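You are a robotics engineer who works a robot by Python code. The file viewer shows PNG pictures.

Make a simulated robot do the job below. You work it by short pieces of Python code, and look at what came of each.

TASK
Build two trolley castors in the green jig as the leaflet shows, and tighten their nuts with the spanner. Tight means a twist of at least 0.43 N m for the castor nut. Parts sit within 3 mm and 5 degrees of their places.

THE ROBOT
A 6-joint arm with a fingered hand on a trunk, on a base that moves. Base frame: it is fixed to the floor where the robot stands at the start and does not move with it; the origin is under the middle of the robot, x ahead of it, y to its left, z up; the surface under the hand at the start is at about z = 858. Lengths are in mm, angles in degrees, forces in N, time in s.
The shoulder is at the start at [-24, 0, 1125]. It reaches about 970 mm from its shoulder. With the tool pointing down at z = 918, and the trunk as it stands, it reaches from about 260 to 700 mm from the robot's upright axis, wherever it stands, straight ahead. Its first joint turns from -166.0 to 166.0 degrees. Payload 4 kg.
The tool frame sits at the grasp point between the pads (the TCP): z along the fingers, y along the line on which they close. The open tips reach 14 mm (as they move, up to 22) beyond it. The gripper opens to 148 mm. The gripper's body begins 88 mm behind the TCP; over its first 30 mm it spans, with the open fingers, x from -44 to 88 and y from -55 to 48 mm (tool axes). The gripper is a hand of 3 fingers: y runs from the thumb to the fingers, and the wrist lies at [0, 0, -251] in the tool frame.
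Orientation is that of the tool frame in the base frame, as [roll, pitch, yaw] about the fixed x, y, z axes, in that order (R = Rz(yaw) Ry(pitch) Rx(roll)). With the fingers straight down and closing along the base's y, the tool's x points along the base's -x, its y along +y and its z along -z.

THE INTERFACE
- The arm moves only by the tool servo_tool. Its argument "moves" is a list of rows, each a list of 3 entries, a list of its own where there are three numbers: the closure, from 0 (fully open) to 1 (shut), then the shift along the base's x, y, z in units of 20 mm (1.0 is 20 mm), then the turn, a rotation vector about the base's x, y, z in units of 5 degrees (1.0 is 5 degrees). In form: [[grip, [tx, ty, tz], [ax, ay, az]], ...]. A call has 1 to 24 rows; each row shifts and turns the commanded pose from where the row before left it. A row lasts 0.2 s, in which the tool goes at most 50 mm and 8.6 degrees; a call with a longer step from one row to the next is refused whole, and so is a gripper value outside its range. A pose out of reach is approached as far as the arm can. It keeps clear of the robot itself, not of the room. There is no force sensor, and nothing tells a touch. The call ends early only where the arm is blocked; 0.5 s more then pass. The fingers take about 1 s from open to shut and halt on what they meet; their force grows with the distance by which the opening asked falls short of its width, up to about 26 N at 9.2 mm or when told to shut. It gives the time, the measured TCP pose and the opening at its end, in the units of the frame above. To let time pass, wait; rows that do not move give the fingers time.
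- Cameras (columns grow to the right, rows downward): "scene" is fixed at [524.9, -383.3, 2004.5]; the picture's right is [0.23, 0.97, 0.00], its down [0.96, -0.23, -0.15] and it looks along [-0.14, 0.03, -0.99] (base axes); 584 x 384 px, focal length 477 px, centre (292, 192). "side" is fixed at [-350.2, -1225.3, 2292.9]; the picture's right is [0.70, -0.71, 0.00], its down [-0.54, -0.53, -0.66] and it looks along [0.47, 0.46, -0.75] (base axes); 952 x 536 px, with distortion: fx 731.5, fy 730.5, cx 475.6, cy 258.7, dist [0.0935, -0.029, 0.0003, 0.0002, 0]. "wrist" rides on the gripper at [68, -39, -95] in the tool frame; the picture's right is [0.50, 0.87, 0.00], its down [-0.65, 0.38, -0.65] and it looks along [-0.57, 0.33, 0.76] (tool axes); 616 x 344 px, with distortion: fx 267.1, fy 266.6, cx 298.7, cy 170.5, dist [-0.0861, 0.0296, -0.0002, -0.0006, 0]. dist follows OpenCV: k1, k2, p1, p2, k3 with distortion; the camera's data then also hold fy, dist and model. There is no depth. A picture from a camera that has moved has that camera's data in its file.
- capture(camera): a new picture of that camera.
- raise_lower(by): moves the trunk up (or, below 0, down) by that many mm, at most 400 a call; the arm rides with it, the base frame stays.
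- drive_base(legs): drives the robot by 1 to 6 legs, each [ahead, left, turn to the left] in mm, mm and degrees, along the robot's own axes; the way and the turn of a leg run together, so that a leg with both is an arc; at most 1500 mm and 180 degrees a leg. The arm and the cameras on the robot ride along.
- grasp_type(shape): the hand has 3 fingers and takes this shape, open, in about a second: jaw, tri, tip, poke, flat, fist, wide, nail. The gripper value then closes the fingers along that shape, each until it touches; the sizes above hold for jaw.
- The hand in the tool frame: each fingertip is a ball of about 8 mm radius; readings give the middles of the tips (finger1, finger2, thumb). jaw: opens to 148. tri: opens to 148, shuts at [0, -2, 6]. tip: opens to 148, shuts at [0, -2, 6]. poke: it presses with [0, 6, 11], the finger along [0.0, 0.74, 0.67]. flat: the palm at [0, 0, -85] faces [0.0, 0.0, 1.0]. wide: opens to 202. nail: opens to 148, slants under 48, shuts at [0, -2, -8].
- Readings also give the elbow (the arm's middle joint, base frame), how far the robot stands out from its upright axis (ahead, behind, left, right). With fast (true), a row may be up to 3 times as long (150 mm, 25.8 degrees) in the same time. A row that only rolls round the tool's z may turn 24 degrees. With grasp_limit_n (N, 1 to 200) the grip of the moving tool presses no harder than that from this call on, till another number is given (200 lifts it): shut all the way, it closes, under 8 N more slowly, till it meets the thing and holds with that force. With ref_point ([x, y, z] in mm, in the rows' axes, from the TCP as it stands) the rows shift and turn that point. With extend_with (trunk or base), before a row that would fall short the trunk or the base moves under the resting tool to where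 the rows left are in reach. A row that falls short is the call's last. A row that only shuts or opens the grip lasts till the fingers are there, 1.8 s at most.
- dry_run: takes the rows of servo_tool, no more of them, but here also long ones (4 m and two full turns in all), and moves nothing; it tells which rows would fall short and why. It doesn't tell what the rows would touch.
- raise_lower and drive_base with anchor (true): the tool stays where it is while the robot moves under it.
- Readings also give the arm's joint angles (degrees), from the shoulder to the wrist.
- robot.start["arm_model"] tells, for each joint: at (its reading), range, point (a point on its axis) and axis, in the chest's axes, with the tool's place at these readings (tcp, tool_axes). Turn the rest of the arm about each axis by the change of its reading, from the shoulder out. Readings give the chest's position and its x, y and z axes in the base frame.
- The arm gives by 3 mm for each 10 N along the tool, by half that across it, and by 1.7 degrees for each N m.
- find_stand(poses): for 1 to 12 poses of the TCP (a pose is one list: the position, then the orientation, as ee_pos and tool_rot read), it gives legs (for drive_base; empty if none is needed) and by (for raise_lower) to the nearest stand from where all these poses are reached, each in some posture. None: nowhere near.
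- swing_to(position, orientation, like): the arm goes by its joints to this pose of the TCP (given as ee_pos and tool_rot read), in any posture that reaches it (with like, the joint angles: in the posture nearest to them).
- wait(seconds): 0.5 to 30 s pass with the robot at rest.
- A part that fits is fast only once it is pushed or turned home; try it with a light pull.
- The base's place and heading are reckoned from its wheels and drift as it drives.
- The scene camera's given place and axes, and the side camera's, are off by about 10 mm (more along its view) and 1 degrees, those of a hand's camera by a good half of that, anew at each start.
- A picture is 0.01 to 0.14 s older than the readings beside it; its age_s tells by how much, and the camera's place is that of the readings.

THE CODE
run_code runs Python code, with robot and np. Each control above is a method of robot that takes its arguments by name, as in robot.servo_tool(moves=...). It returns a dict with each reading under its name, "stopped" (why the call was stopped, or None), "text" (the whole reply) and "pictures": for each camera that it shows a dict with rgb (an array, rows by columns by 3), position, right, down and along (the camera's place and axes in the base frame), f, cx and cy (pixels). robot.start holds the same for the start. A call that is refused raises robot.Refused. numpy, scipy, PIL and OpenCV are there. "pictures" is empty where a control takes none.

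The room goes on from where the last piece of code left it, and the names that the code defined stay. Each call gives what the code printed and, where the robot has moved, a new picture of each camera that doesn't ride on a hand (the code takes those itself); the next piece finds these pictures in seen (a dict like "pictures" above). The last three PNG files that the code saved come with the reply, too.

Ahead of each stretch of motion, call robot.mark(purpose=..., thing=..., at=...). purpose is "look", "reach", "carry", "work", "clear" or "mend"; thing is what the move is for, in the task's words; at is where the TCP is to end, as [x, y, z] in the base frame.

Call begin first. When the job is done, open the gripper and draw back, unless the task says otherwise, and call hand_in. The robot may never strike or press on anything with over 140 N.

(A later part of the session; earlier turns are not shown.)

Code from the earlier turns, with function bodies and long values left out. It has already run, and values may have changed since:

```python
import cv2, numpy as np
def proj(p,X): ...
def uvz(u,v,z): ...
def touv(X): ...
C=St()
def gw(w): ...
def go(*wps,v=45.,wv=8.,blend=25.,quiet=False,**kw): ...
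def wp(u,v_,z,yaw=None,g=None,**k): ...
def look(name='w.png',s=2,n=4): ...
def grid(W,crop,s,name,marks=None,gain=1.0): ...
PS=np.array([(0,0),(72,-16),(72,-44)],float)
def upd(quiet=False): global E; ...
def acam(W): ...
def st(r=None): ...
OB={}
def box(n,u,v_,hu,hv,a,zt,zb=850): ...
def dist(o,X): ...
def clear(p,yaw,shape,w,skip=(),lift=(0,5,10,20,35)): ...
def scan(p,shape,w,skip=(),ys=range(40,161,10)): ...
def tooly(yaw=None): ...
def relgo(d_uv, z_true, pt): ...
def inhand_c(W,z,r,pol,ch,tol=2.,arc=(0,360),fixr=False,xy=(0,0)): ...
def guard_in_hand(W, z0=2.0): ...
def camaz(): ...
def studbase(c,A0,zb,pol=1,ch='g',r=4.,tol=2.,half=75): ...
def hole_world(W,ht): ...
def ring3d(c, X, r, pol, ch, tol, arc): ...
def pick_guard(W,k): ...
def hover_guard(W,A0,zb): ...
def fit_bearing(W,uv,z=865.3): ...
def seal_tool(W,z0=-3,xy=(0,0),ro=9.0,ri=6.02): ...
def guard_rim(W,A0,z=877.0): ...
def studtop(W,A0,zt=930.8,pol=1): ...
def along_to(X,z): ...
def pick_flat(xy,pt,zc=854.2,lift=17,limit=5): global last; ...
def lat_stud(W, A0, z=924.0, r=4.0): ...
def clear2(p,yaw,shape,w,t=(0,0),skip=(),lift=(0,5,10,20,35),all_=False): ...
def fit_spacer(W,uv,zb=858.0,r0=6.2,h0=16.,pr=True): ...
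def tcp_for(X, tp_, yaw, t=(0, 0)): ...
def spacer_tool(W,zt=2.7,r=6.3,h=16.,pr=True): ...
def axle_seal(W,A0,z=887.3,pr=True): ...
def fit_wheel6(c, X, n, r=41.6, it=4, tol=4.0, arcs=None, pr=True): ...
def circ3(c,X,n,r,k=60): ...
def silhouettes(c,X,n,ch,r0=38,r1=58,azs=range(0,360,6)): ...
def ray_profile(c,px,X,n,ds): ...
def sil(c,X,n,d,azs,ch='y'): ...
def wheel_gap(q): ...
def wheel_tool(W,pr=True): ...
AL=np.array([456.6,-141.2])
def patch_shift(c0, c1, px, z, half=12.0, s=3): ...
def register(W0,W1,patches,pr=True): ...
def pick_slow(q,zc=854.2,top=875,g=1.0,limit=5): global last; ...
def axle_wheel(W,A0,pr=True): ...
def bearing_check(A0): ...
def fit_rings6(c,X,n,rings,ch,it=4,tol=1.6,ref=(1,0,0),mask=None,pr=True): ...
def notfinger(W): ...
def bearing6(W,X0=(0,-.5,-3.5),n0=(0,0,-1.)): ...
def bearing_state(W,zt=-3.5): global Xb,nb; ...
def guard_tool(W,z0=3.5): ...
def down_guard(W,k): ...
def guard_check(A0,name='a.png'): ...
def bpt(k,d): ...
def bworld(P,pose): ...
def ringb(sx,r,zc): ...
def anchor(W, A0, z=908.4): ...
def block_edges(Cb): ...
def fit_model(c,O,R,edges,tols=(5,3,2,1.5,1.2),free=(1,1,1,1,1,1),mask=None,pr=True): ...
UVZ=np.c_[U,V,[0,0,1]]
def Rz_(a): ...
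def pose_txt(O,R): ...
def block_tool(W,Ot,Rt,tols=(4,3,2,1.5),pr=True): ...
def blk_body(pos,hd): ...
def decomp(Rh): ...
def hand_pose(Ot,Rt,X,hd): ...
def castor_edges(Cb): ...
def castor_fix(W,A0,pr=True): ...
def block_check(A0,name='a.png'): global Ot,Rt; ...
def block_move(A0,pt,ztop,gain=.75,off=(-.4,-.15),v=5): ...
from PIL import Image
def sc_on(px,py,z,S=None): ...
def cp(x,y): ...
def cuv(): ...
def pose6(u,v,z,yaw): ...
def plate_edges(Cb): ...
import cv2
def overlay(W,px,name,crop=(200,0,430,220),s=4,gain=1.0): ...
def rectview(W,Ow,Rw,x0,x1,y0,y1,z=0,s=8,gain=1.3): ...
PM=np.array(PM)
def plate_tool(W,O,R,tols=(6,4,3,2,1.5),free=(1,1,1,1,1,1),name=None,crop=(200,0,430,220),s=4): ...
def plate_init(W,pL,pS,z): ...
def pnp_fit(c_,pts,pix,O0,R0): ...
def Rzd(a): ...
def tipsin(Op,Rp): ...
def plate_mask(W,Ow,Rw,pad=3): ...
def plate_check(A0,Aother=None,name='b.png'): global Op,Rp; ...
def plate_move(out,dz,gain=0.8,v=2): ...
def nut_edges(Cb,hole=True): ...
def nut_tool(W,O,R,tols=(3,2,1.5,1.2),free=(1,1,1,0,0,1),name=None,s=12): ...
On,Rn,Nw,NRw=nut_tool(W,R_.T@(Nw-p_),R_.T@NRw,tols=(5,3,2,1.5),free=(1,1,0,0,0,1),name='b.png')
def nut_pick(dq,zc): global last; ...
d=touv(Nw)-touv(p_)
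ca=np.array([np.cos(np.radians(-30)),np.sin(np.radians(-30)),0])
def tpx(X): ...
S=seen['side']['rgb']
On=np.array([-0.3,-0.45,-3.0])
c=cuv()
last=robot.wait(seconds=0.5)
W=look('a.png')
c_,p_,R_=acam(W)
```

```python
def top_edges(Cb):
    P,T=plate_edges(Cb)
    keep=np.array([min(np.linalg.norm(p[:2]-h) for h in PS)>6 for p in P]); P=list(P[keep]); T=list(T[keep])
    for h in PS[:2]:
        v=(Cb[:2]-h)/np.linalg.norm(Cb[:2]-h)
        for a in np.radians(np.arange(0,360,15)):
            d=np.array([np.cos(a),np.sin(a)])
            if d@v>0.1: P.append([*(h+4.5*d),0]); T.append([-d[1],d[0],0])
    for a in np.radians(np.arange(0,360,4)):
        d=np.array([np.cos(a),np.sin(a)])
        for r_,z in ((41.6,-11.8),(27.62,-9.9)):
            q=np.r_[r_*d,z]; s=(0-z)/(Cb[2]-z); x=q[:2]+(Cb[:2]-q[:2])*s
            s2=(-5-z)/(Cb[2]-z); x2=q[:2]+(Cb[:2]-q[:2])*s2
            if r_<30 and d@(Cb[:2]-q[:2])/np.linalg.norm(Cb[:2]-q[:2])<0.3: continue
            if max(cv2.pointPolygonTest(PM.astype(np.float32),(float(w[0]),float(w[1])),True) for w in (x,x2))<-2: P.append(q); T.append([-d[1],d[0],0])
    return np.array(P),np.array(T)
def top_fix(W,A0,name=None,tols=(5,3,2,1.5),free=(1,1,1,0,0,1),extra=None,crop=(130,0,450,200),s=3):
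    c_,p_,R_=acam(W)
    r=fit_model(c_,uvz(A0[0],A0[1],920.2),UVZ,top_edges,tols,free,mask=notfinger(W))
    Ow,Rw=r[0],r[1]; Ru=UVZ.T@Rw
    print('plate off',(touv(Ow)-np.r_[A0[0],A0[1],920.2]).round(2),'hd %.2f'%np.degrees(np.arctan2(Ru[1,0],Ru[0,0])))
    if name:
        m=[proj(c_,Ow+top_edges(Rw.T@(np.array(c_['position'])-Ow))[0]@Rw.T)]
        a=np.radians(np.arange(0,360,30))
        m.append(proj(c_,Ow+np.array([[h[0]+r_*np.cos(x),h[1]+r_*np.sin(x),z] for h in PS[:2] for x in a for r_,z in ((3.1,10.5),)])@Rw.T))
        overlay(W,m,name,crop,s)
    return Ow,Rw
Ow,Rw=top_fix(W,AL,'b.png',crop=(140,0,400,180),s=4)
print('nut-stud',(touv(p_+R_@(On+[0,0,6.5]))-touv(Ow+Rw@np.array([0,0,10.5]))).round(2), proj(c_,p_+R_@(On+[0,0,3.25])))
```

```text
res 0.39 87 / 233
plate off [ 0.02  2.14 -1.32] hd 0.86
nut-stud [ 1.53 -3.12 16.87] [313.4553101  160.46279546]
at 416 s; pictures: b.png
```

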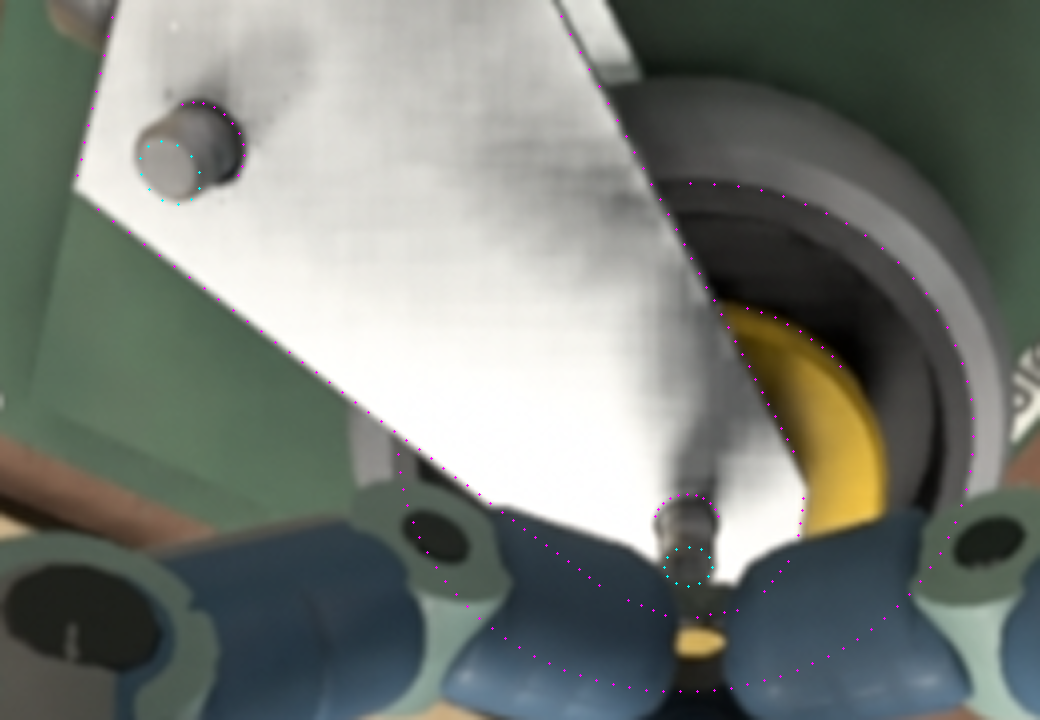

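```python
def nut_check(A0,k,name='b.png',s=10):
    W=look(None); c_,p_,R_=acam(W)
    Ow,Rw=top_fix(W,A0)
    h=PS[k]; S=Ow+Rw@np.r_[h,10.5]
    d=touv(p_+R_@(On+[0,0,6.5]))-touv(S); print('nut-stud',d.round(2),'E',(touv(p_)-cuv()).round(1))
    a=np.radians(np.arange(0,360,20)); ring=lambda r_,z:proj(c_,Ow+np.array([[h[0]+r_*np.cos(x),h[1]+r_*np.sin(x),z] for x in a])@Rw.T)
    nr=lambda z:proj(c_,p_+(np.array([[4.2*np.cos(x),4.2*np.sin(x),z] for x in a])+On)@R_.T)
    overlay(W,[np.r_[ring(4.5,0)],np.r_[ring(4,9.3),ring(3.1,10.5)],np.r_[nr(0),nr(6.5)]],name,(270,105,360,185),s)
    return W,d
def nut_move(d,gap,gain=0.8,v=3):
    c=cuv(); dz=gap-d[2]
    go(wp(c[0]-gain*d[0],c[1]-gain*d[1],c[2]+dz*0.5,C.yaw,C.g,b=1),wp(c[0]-gain*d[0],c[1]-gain*d[1],c[2]+dz,C.yaw,C.g),v=v)
nut_move(np.array([1.3,-3.0,16.9]),4.5,gain=0.8,v=4)
last=robot.wait(seconds=0.5)
W,d=nut_check(AL,0)
```

```text
t417.4 uvz [ 456.2 -139.5  938.9] err [ 2.1 -1.9 -1.7] yaw 258.0 rerr [ 0.2  0.1 -0.2] w 9.2 J6 -162.9 tips [[9.1, 4.5, -9.3], [-10.6, 4.7, -9.1], [0.4, -13.1, -8.9]]
view 211
res 0.36 72 / 233
plate off [-0.05  2.25 -1.32] hd 0.85
nut-stud [ 0.71 -0.55  5.81] E [ 2.7 -2.2 -1.9]
at 418 s; pictures: scene, side, b.png
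```

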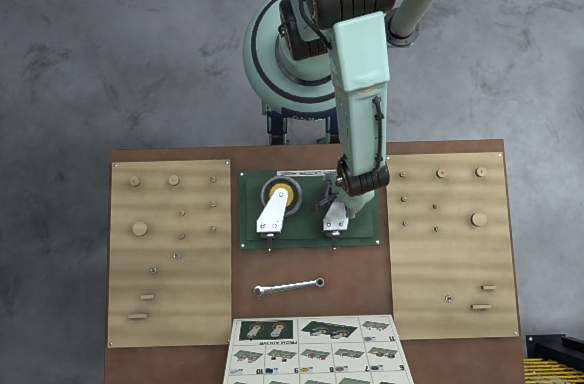

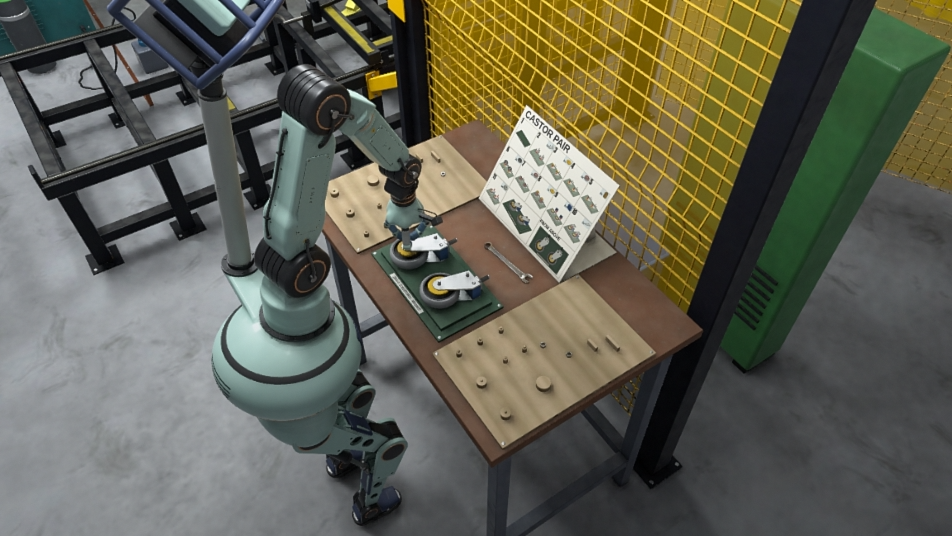

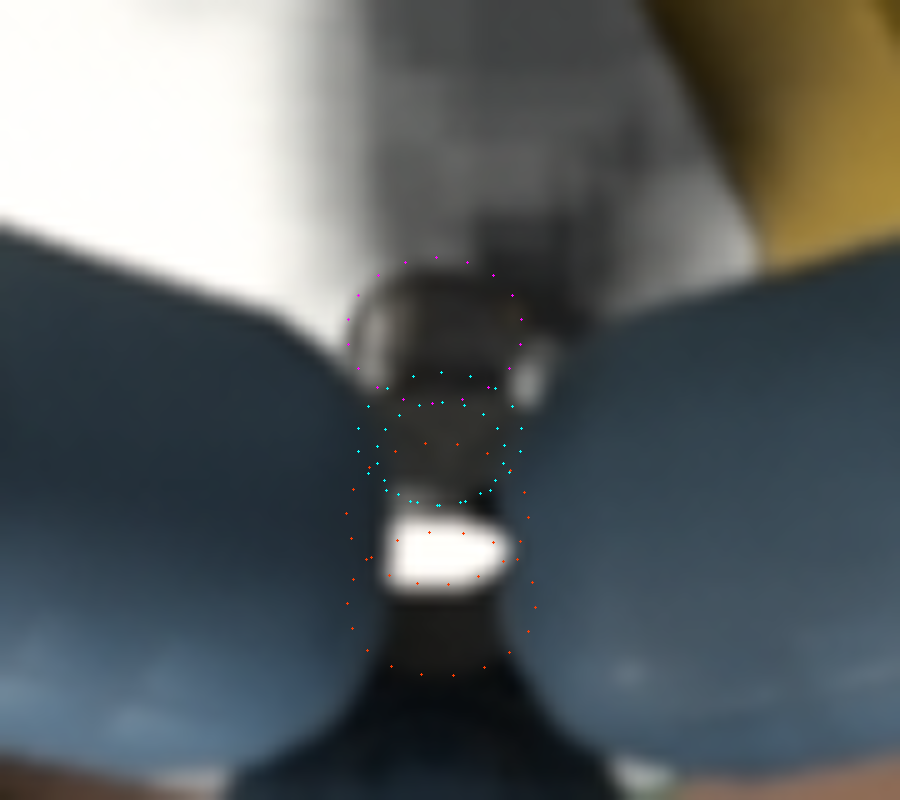

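```python
nut_move(d,3.5,gain=0.75,v=1.5)
c=cuv()
go(wp(c[0],c[1],c[2]-5.5,C.yaw,C.g),v=1.5)
W,d=nut_check(AL,0)
```

```text
t418.6 uvz [ 455.2 -141.5  935.3] err [ 1.7 -4.3 -3. ] yaw 258.0 rerr [ 0.2  0.1 -0.2] w 9.2 J6 -162.7 tips [[9.1, 4.5, -9.3], [-10.6, 4.7, -9.1], [0.4, -13.1, -8.9]]
t419.8 uvz [ 456.9 -140.8  929.8] err [ 3.4 -3.6 -3. ] yaw 258.0 rerr [ 0.2  0.1 -0.2] w 9.2 J6 -162.6 tips [[9.1, 4.5, -9.3], [-10.6, 4.7, -9.1], [0.4, -13.1, -8.9]]
view 212
res 0.37 74 / 232
plate off [ 1.08  1.79 -1.55] hd 0.94
nut-stud [-0.08 -0.56 -2.42] E [ 3.6 -3.1 -2.6]
at 420 s; pictures: scene, side, b.png
```

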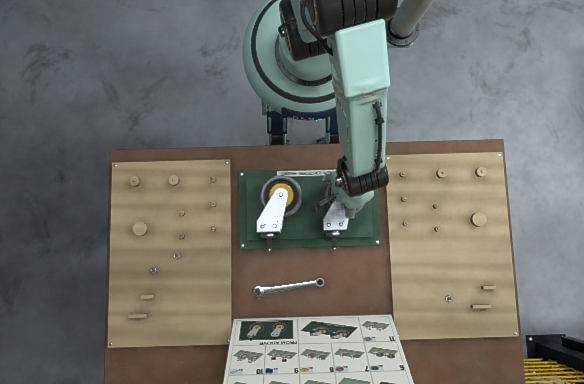

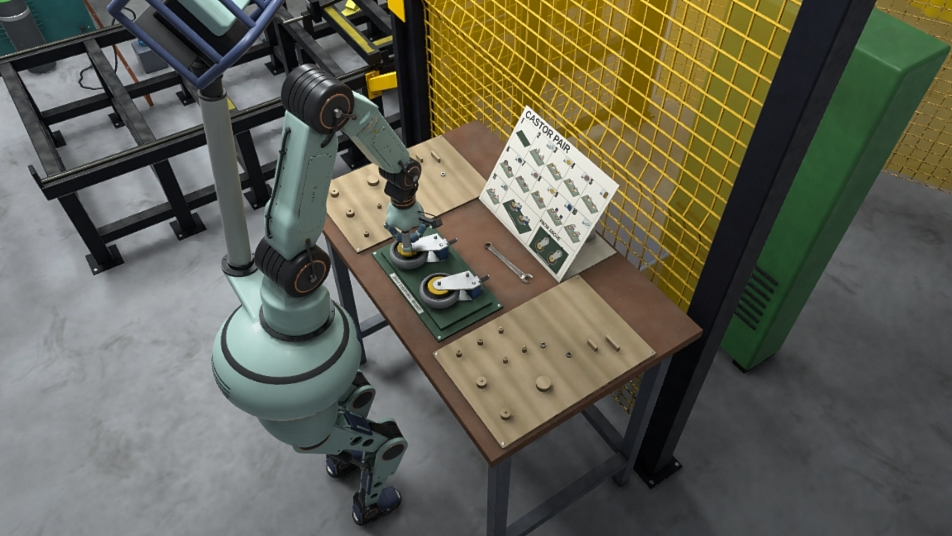

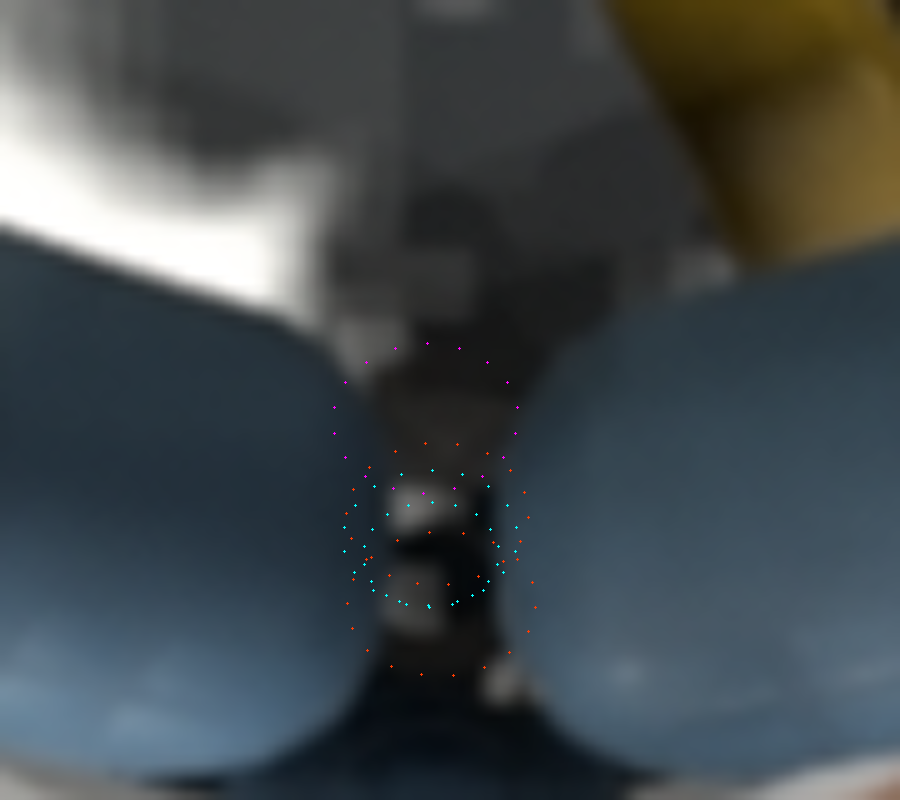

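```python
c=cuv()
go(wp(c[0],c[1]+0.3,c[2]-3,C.yaw,C.g),v=1.5)
W,d=nut_check(AL,0)
print(W['rgb'][138:180,312:316].mean((1,2)).round().astype(int).tolist())
```

```text
t420.7 uvz [ 456.5 -139.5  929.1] err [ 2.9 -2.6 -0.7] yaw 258.0 rerr [ 0.2 -0.  -0.2] w 9.8 J6 -162.3 tips [[9.9, 5.7, -8.9], [-10.6, 4.7, -9.1], [0.1, -12.0, -9.3]]
view 213
res 0.38 72 / 232
plate off [ 1.02  2.65 -1.54] hd 0.90
nut-stud [-0.05  0.04 -3.82] E [ 3.6 -1.9 -0.9]
[35, 25, 21, 23, 25, 24, 25, 28, 30, 33, 35, 36, 36, 34, 33, 45, 61, 61, 48, 29, 21, 33, 49, 55, 56, 56, 56, 57, 55, 44, 36, 29, 22, 19, 16, 14, 12, 10, 9, 11, 13, 12]
at 421 s; pictures: scene, side, b.png
```

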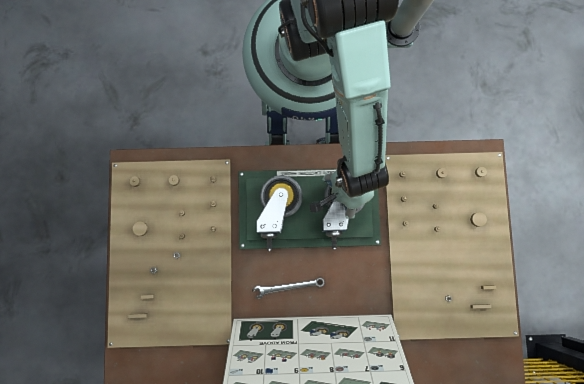

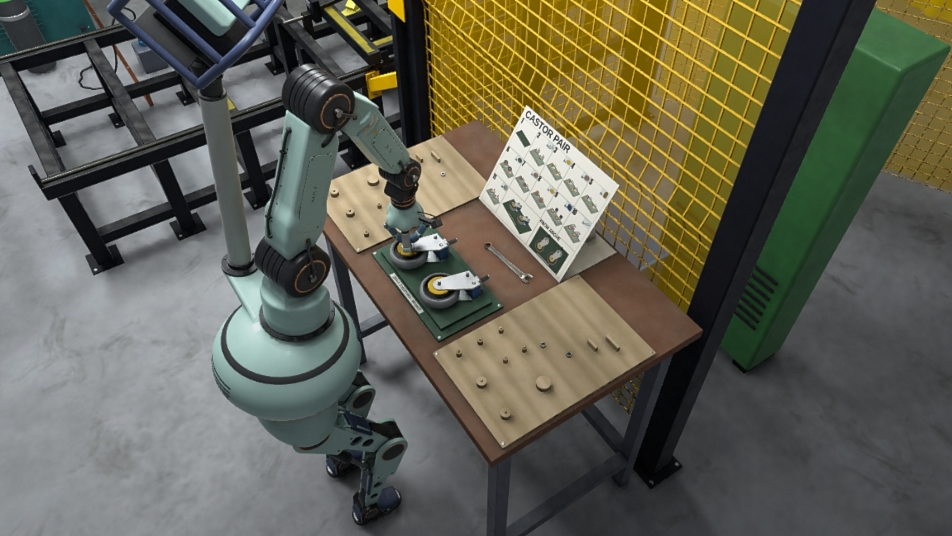

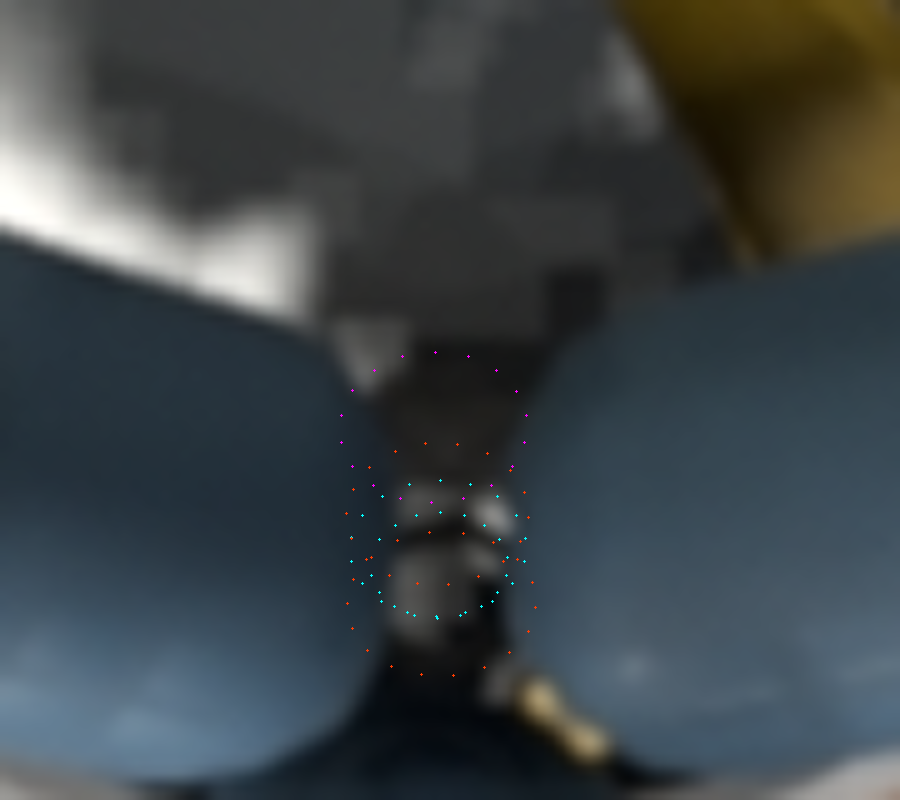

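```python
def roll(deg,step=23.5,g=None,pre=0,post=0,**kw):
    global last
    g=C.g if g is None else g
    n=int(np.ceil(abs(deg)/step))
    rows=[[g,[0,0,0],[0,0,0]]]*pre+[[g,[0,0,0],[0,0,deg/n/5]] for _ in range(n)]+[[g,[0,0,0],[0,0,0]]]*post
    last=robot.servo_tool(moves=rows,**kw); C.yaw+=deg; C.g=g
    if last['stopped']: print('STOPPED',last['stopped'])
    st()
robot.mark(purpose="work",thing="nut",at=list(uvz(AL[0],AL[1],924)))
roll(-300,step=17)
W,d=nut_check(AL,0); Image.fromarray(cv2.resize(W['rgb'],None,fx=2,fy=2,interpolation=cv2.INTER_CUBIC)).save('a.png')
```

```text
t424.8 uvz [ 455.6 -140.4  927. ] err [ 2.1 -3.5 -2.8] yaw -42.0 rerr [ 0.07  0.31 -0.7 ] w 9.4 J6 138.2 tips [[9.9, 5.7, -8.9], [-10.6, 4.7, -9.1], [0.1, -12.0, -9.3]]
view 214
res 0.21 73 / 232
plate off [0.35 1.21 0.05] hd -0.40
nut-stud [-0.98  0.43 -6.38] E [ 2.5 -3.2 -1.9]
at 425 s; pictures: scene, side, b.png, a.png
```

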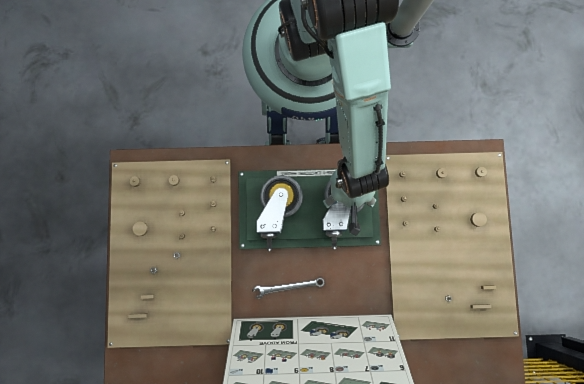

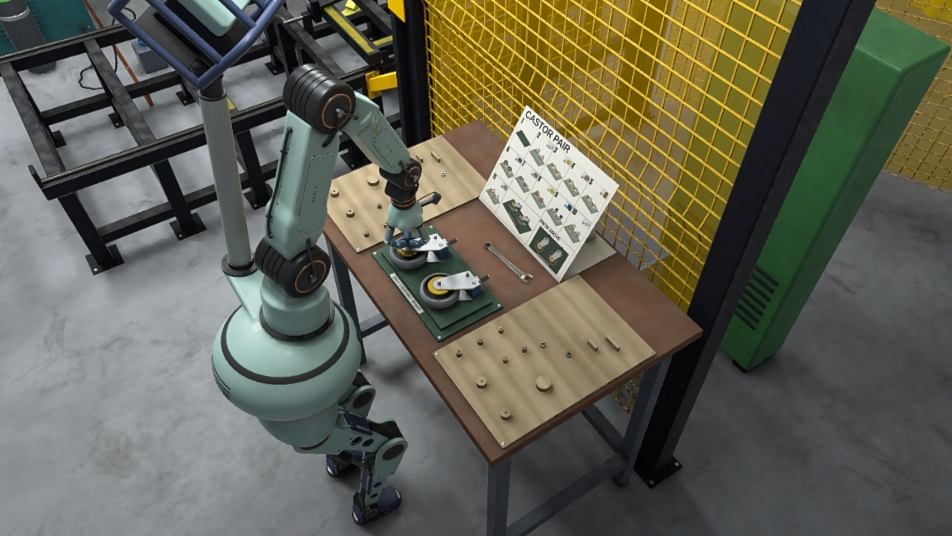

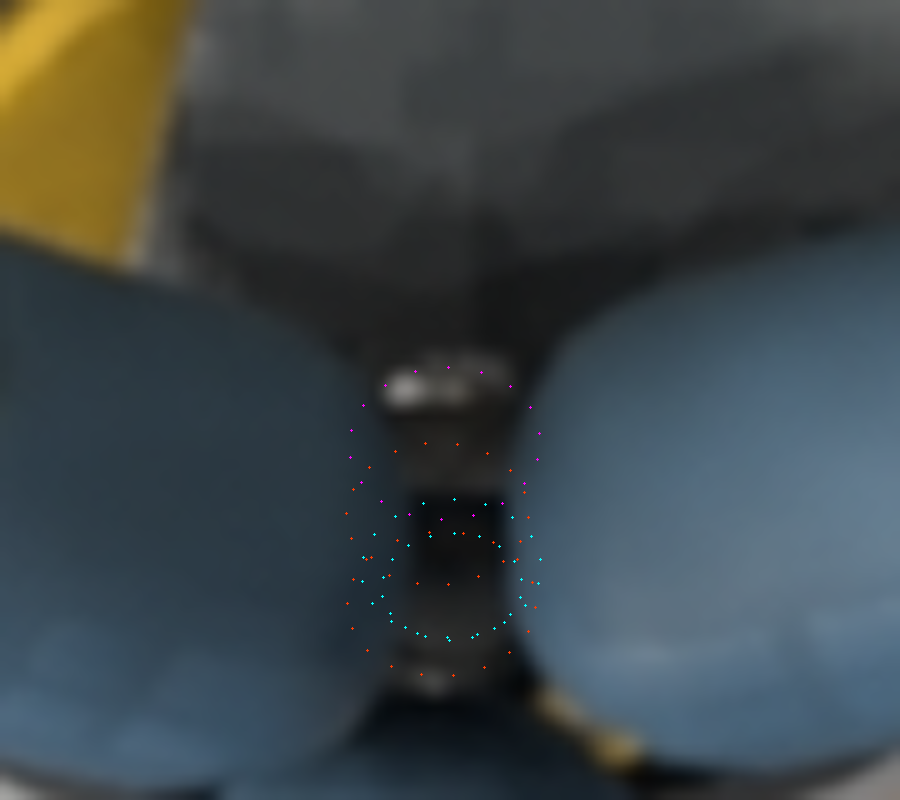

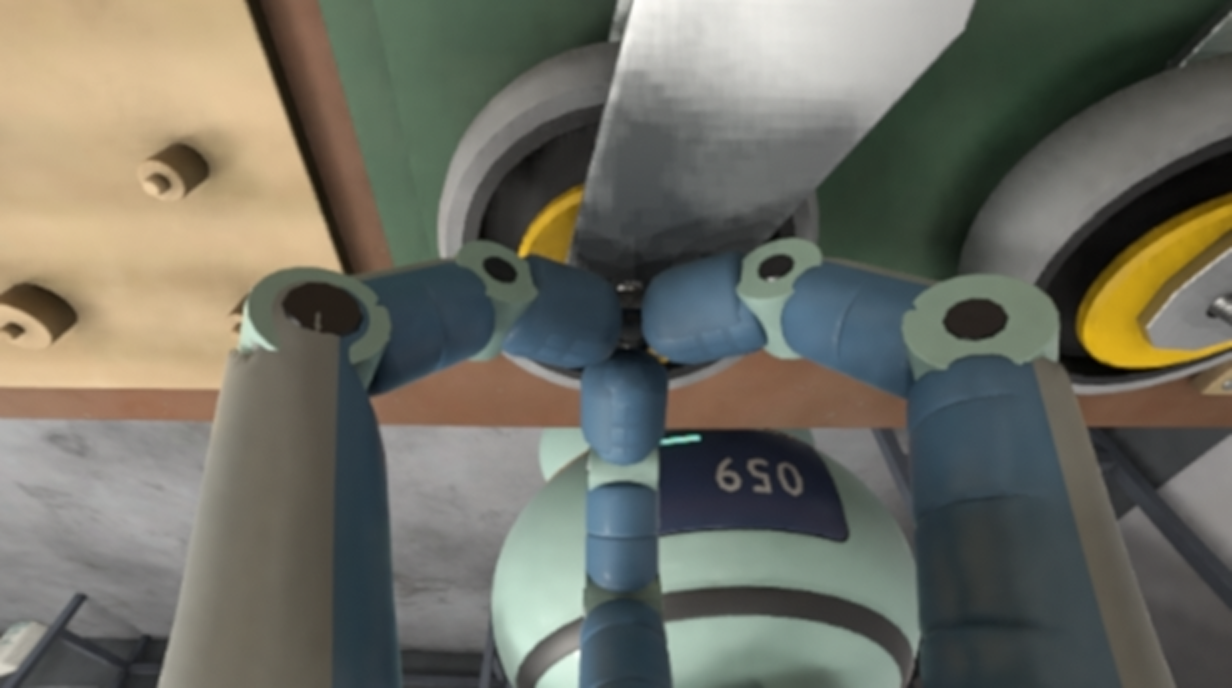

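```python
go(dict(g=gw(22)))
W=look(None); c_,p_,R_=acam(W)
Ow,Rw=top_fix(W,AL)
grid(W,(275,120,355,195),11,'a.png',gain=1.8)
roll(300)
W=look(None); c_,p_,R_=acam(W)
Ow,Rw=top_fix(W,AL)
grid(W,(275,120,355,195),11,'b.png',gain=1.8)
```

```text
t425.7 uvz [ 455.7 -139.7  926. ] err [ 2.2 -2.8 -3.8] yaw -42.0 rerr [ 0.01  0.22 -0.3 ] w 20.6 J6 137.9 tips [[15.0, 8.8, -7.7], [-16.0, 9.2, -8.8], [0.9, -17.8, -8.0]]
view 215
res 0.21 83 / 232
plate off [ 0.71  1.99 -0.65] hd -0.43
t428.8 uvz [ 455.4 -140.3  928.4] err [ 1.9 -3.4 -1.4] yaw 258.0 rerr [ 0.4 -0.1 -0.1] w 21.7 J6 -162.5 tips [[15.0, 8.8, -7.7], [-16.8, 9.4, -7.5], [0.9, -17.8, -8.0]]
view 216
res 0.45 72 / 232
plate off [ 0.12  1.74 -0.48] hd 0.58
at 429 s; pictures: scene, side, a.png, b.png
```

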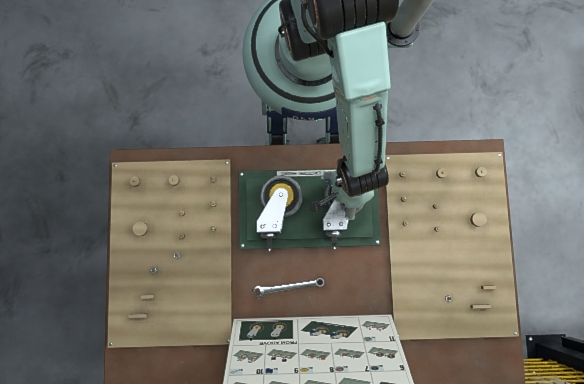

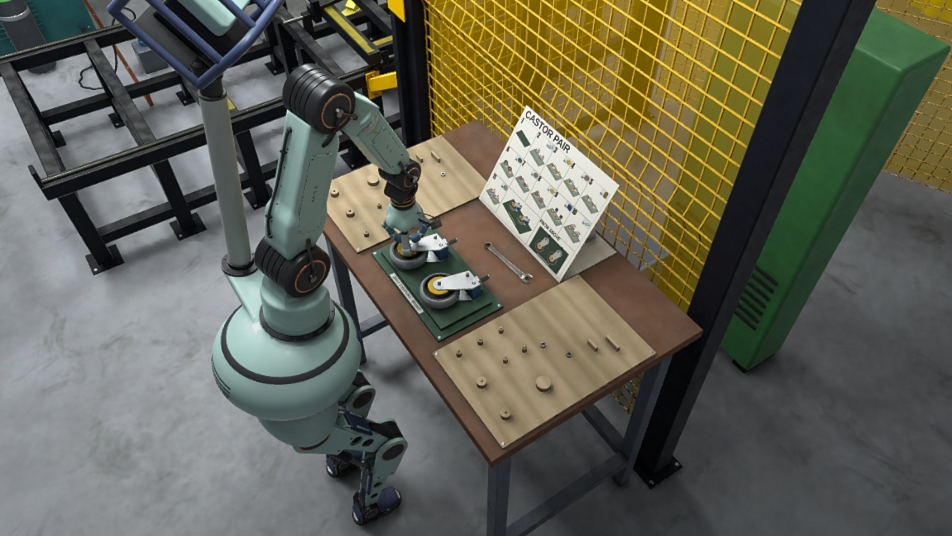

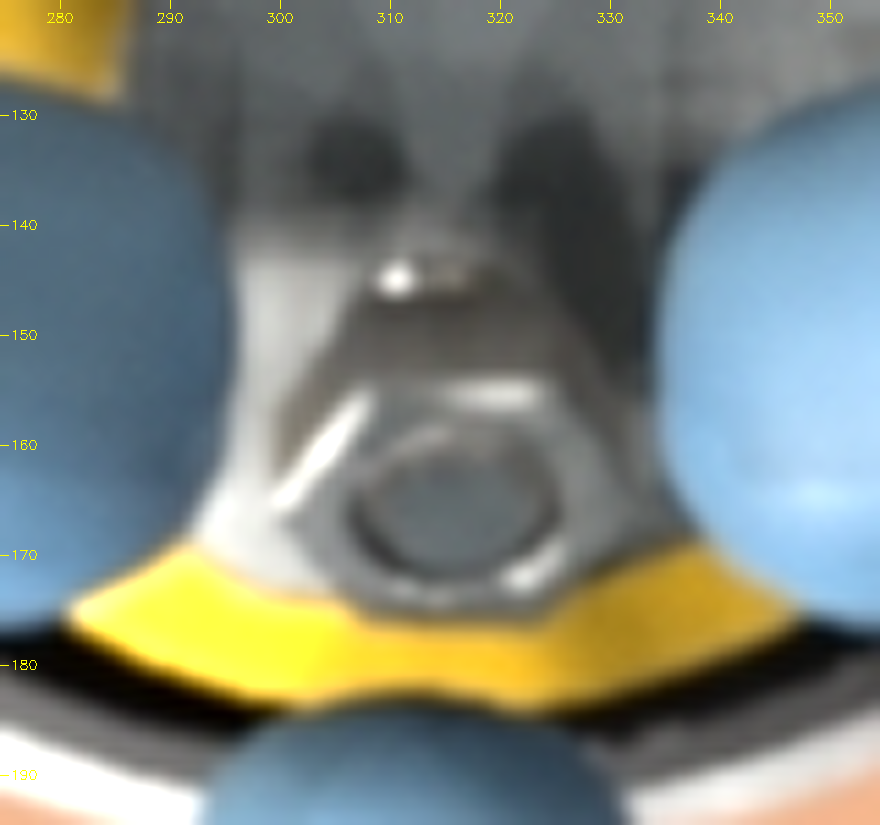

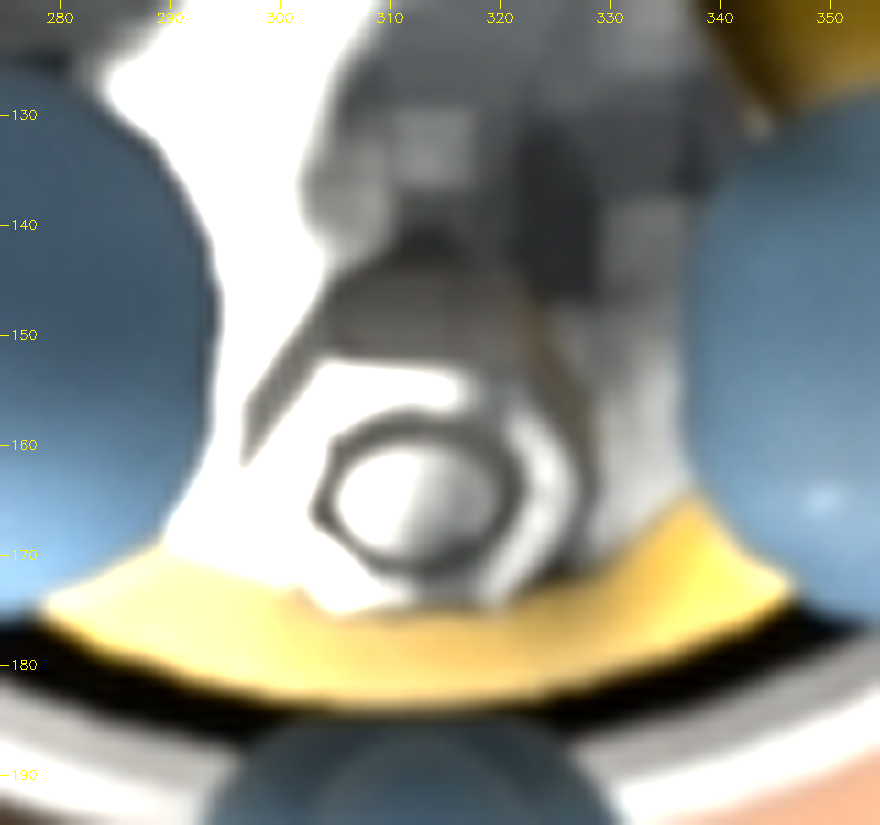

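```python
def lat():
    T=np.array(last['fingertips']); az=np.degrees(np.arctan2(T[:,1],T[:,0]))-np.array([30,150,-90]); r=np.hypot(T[:,0],T[:,1])
    return (np.radians(az)*r).round(1),r.round(1)
def nutpic(name,gain=1.5):
    W=look(None); grid(W,(280,130,350,195),12,name,gain=gain); return W
c=cuv()
go(wp(c[0],c[1],c[2]-1.6,C.yaw,C.g),v=3,quiet=True)
go(dict(g=1.0),grasp_limit_n=5); print(lat())
roll(-300); print(lat())
go(dict(g=gw(22)))
W=nutpic('a.png'); Ow,Rw=top_fix(W,AL)
```

```text
t430.3 uvz [ 454.1 -141.   927.3] err [ 0.6 -4.1 -0.9] yaw 258.0 rerr [ 0.4 -0.  -0.6] w 9.4 J6 -162.2 tips [[9.7, 6.5, -8.2], [-9.1, 4.7, -8.5], [-0.1, -13.3, -9.2]]
(array([ 0.8,  0.5, -0.1]), array([11.7, 10.2, 13.3]))
t433.4 uvz [ 455.2 -140.8  927.4] err [ 1.7 -4.  -0.8] yaw -42.0 rerr [ 0.22 -0.02 -0.6 ] w 8.2 J6 137.7 tips [[9.1, 5.6, -7.7], [-10.5, 6.1, -8.2], [-0.4, -12.0, -9.0]]
(array([ 0.3, -0. , -0.4]), array([10.7, 12.1, 12. ]))
t434.4 uvz [ 455.3 -141.8  924.8] err [ 1.8 -4.9 -3.4] yaw -42.0 rerr [ 0.22 -0.01 -0.3 ] w 22.2 J6 137.6 tips [[16.3, 10.5, -7.7], [-16.2, 10.3, -9.2], [0.0, -18.6, -8.8]]
view 217
res 0.2 84 / 233
plate off [-0.07  1.25 -0.65] hd -0.25
at 434 s; pictures: scene, side, a.png
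```

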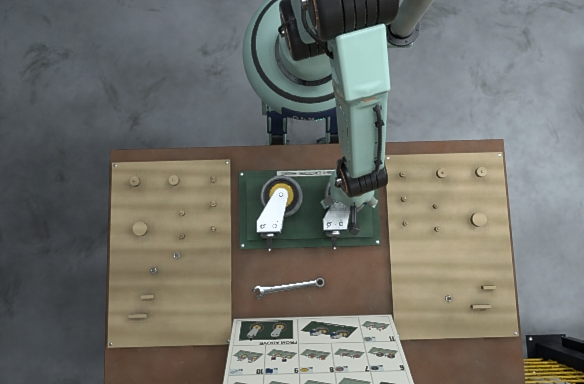

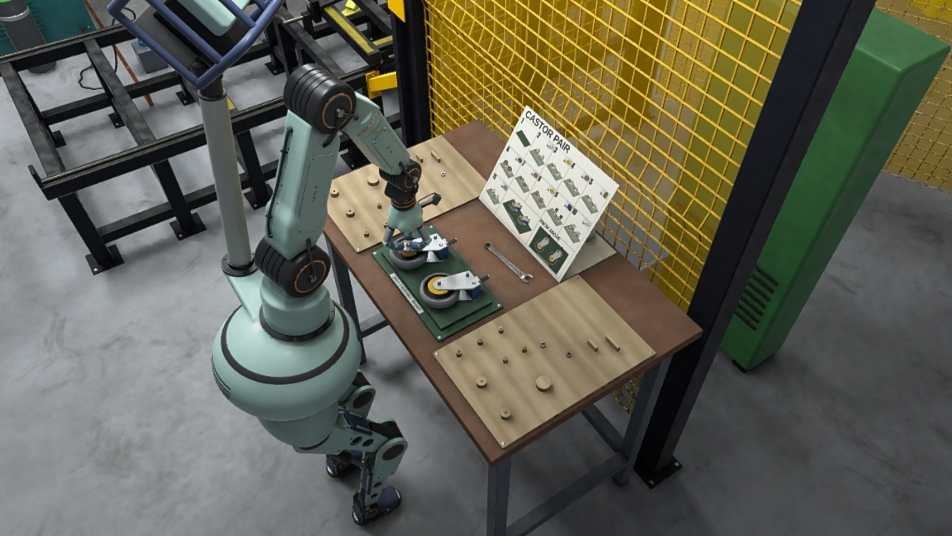

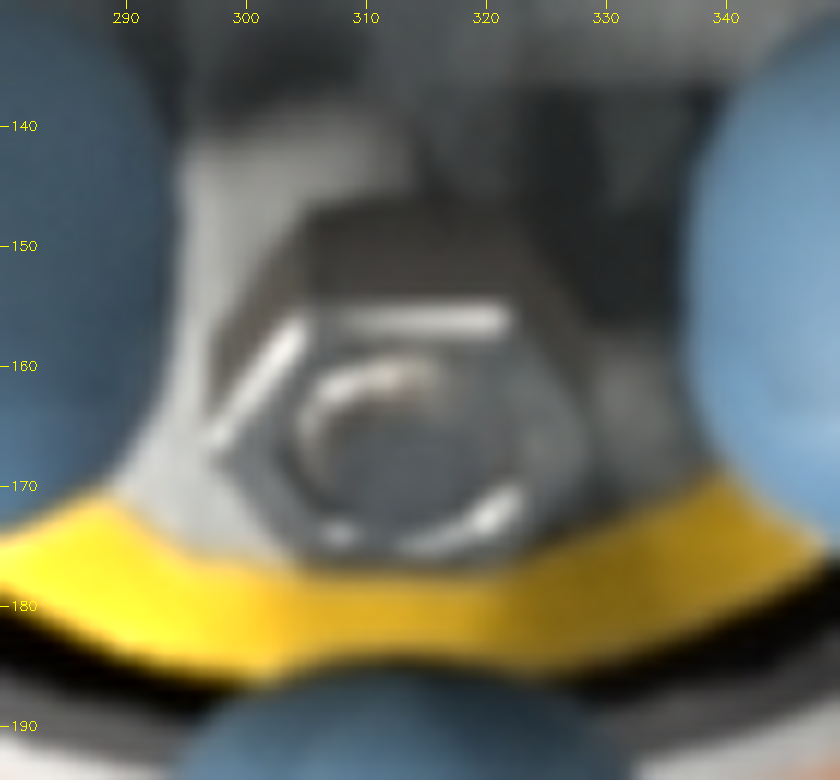

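```python
def stroke(dz=-1.05,deg=300,name=None):
    global last
    c=cuv(); n=13
    sh=list(np.array([0,0,dz])/20/n)
    rows=[[C.g,sh,[0,0,deg/n/5]] for _ in range(n)]
    last=robot.servo_tool(moves=rows,fast=True); C.yaw+=deg; C.p=C.p+[0,0,dz]
    if last['stopped']: print('STOPPED',last['stopped'])
    go(dict(g=1.0),grasp_limit_n=5,quiet=True); a=lat()
    roll(-deg); print('closed',a,'end',lat())
    go(dict(g=gw(22)),quiet=True)
    if name: return nutpic(name)
W=stroke(name='a.png')
W=stroke(name='b.png')
```

```text
t441.8 uvz [ 455.3 -140.4  925.7] err [ 1.8 -3.5 -1.4] yaw -42.0 rerr [ 0.17 -0.1  -0.6 ] w 9.6 J6 138.7 tips [[10.8, 5.0, -8.1], [-10.2, 5.6, -9.4], [0.3, -12.2, -8.4]]
closed (array([0. , 1.1, 0.1]), array([11.3, 10.9, 12.9])) end (array([-1.1,  0.3,  0.3]), array([11.9, 11.6, 12.2]))
view 218
t449.9 uvz [ 456.5 -139.7  924.5] err [ 3.  -2.8 -1.6] yaw -42.0 rerr [ 0.38  0.24 -0.8 ] w 9.1 J6 137.6 tips [[10.2, 6.2, -8.3], [-9.8, 6.0, -9.4], [-0.2, -12.5, -9.0]]
closed (array([ 0.3, -0.5, -0.1]), array([11.9, 11.2, 12.9])) end (array([ 0.3, -0.3, -0.2]), array([11.9, 11.5, 12.5]))
view 219
at 451 s; pictures: scene, side, a.png, b.png
```

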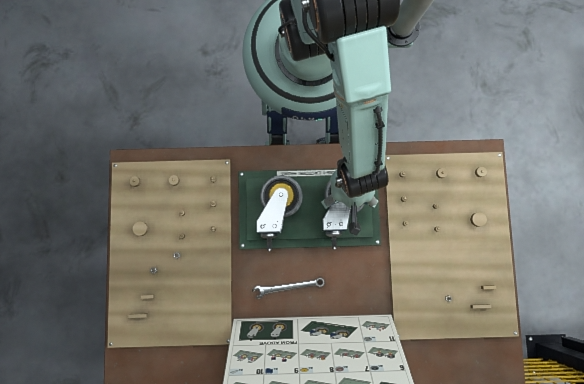

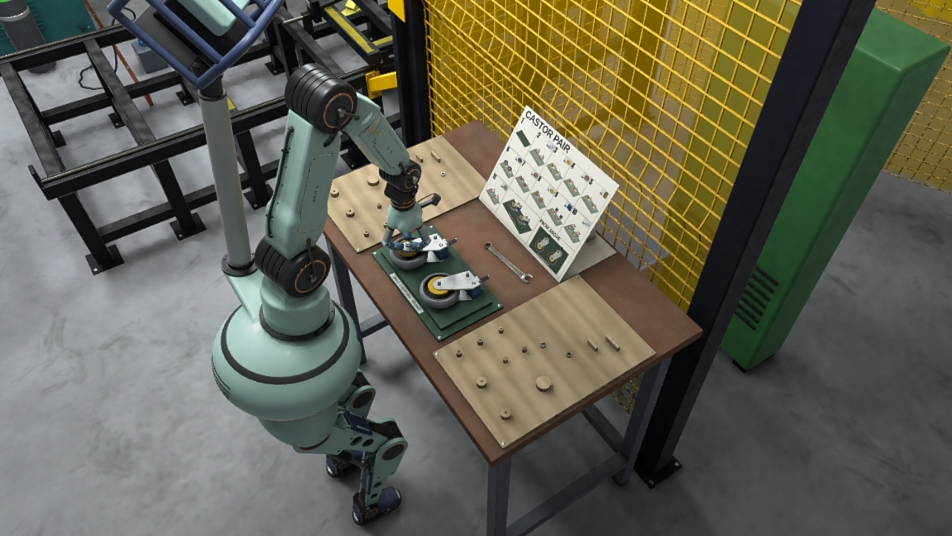

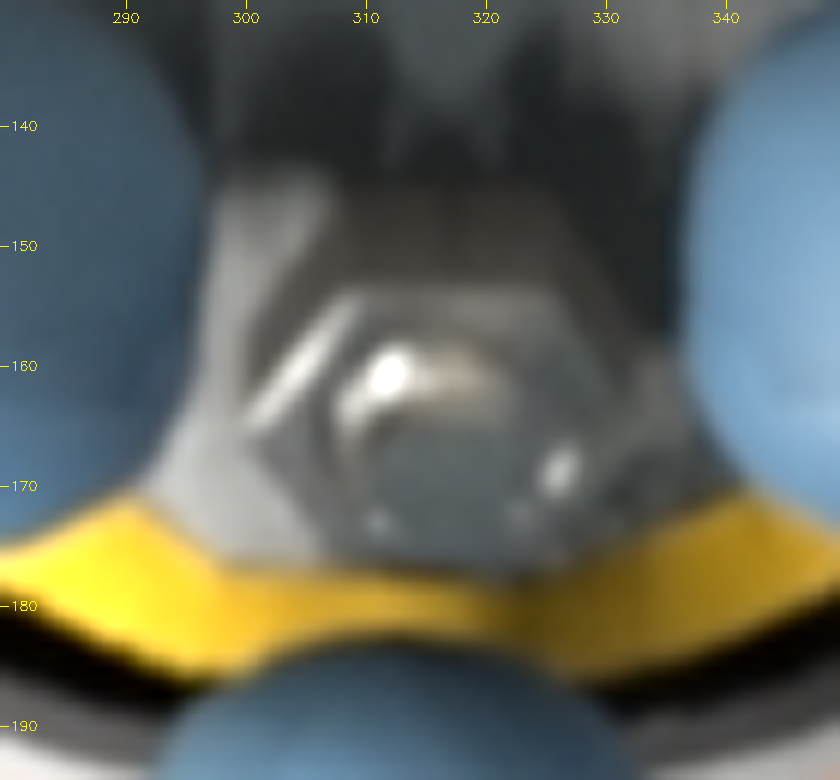

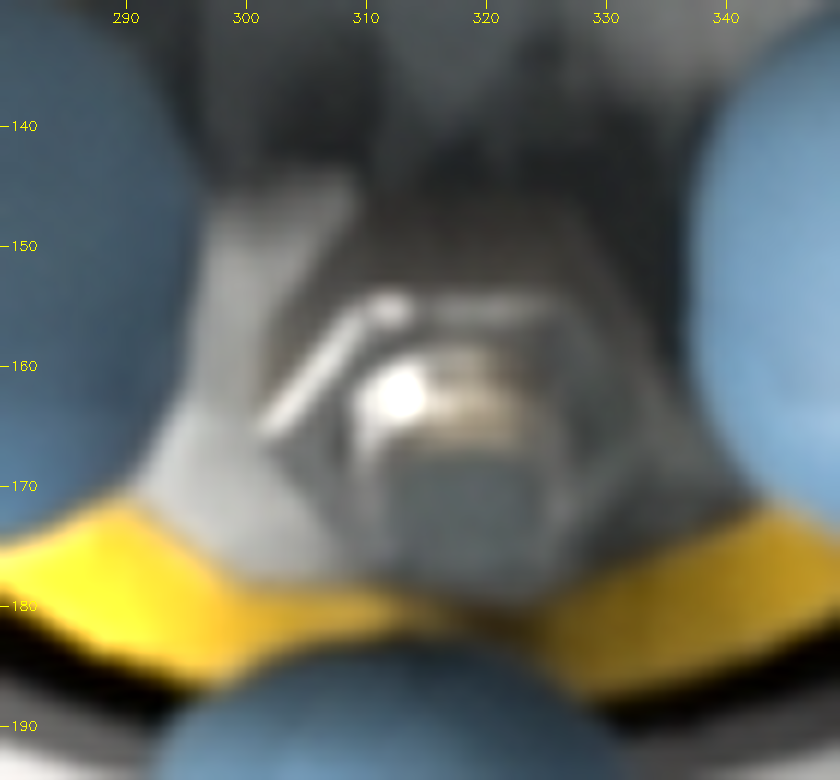

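```python
def back(dz,deg=300,du=0,dv=0):
    global last
    n=int(np.ceil(deg/23.5)); D=uvz(du,dv,dz)
    rows=[[C.g,list(D/20/n),[0,0,deg/n/5]] for _ in range(n)]
    last=robot.servo_tool(moves=rows,fast=True); C.yaw+=deg; C.p=C.p+D
    if last['stopped']: print('STOPPED',last['stopped'])
back(-0.8,du=-0.4,dv=-0.4)
go(dict(g=1.0),grasp_limit_n=5); print(lat())
ims=[]
for i in range(6):
    roll(-45); l,r_=lat(); print(i,l,r_,l.sum().round(1))
    W=look(None); ims.append(cv2.resize(np.clip(W['rgb'][130:195,285:345]*1.8,0,255).astype(np.uint8),None,fx=5,fy=5,interpolation=cv2.INTER_CUBIC))
    if abs(l.sum())>2.5 or r_.mean()>13: break
Image.fromarray(np.hstack(ims)).save('a.png')
```

```text
t455.5 uvz [ 455.6 -140.8  922.4] err [ 2.5 -3.5 -2.9] yaw 258.0 rerr [-0.  -0.1 -0.4] w 9.7 J6 -161.1 tips [[11.1, 5.3, -8.4], [-9.6, 4.9, -8.6], [0.4, -13.2, -8.3]]
(array([-1. ,  0.6,  0.4]), array([12.3, 10.8, 13.2]))
t456.4 uvz [ 456.  -140.8  922.6] err [ 2.9 -3.5 -2.7] yaw 213.0 rerr [ 0.07 -0.21 -0.5 ] w 9.7 J6 -116.0 tips [[10.4, 5.9, -8.7], [-9.8, 5.7, -9.3], [-0.2, -11.7, -8.1]]
0 [-0.1 -0.  -0.2] [12.  11.3 11.7] -0.3
view 220
t457.2 uvz [ 456.8 -140.8  921.3] err [ 3.6 -3.6 -4. ] yaw 168.0 rerr [-0.2 -0.2 -0.4] w 9.8 J6 -70.5 tips [[10.4, 5.9, -8.7], [-9.8, 5.7, -9.3], [-0.2, -11.7, -8.1]]
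1 [-0.1 -0.  -0.2] [12.  11.3 11.7] -0.3
view 221
t457.9 uvz [ 456.5 -141.1  921.3] err [ 3.4 -3.8 -4. ] yaw 123.0 rerr [-0.43 -0.28 -0.5 ] w 9.8 J6 -24.7 tips [[9.6, 6.9, -9.3], [-10.5, 5.4, -8.3], [-0.2, -11.7, -8.1]]
2 [ 1.2  0.6 -0.2] [11.8 11.8 11.7] 1.6
view 222
t458.9 uvz [ 456.4 -141.   921.3] err [ 3.3 -3.7 -4. ] yaw 78.0 rerr [-0.1  0.  -0.8] w 9.7 J6 19.3 tips [[9.6, 6.9, -9.3], [-10.5, 5.4, -8.3], [-0.2, -11.7, -8.1]]
3 [ 1.2  0.6 -0.2] [11.8 11.8 11.7] 1.6
view 223
t459.8 uvz [ 456.5 -141.2  921.4] err [ 3.4 -3.9 -3.9] yaw 33.0 rerr [-0.14  0.28 -0.7 ] w 9.9 J6 63.8 tips [[10.7, 6.6, -8.9], [-10.2, 8.1, -8.5], [-0.2, -11.7, -8.1]]
4 [ 0.4 -1.9 -0.2] [12.6 13.  11.7] -1.7
view 224
t460.7 uvz [ 456.1 -140.3  922.8] err [ 3.  -3.  -2.5] yaw -12.0 rerr [ 0.1  0.2 -0.8] w 10.1 J6 108.4 tips [[10.5, 7.9, -9.2], [-10.6, 6.8, -7.9], [-0.2, -11.7, -8.1]]
5 [ 1.6 -0.6 -0.2] [13.1 12.6 11.7] 0.8
view 225
at 461 s; pictures: scene, side, a.png
```

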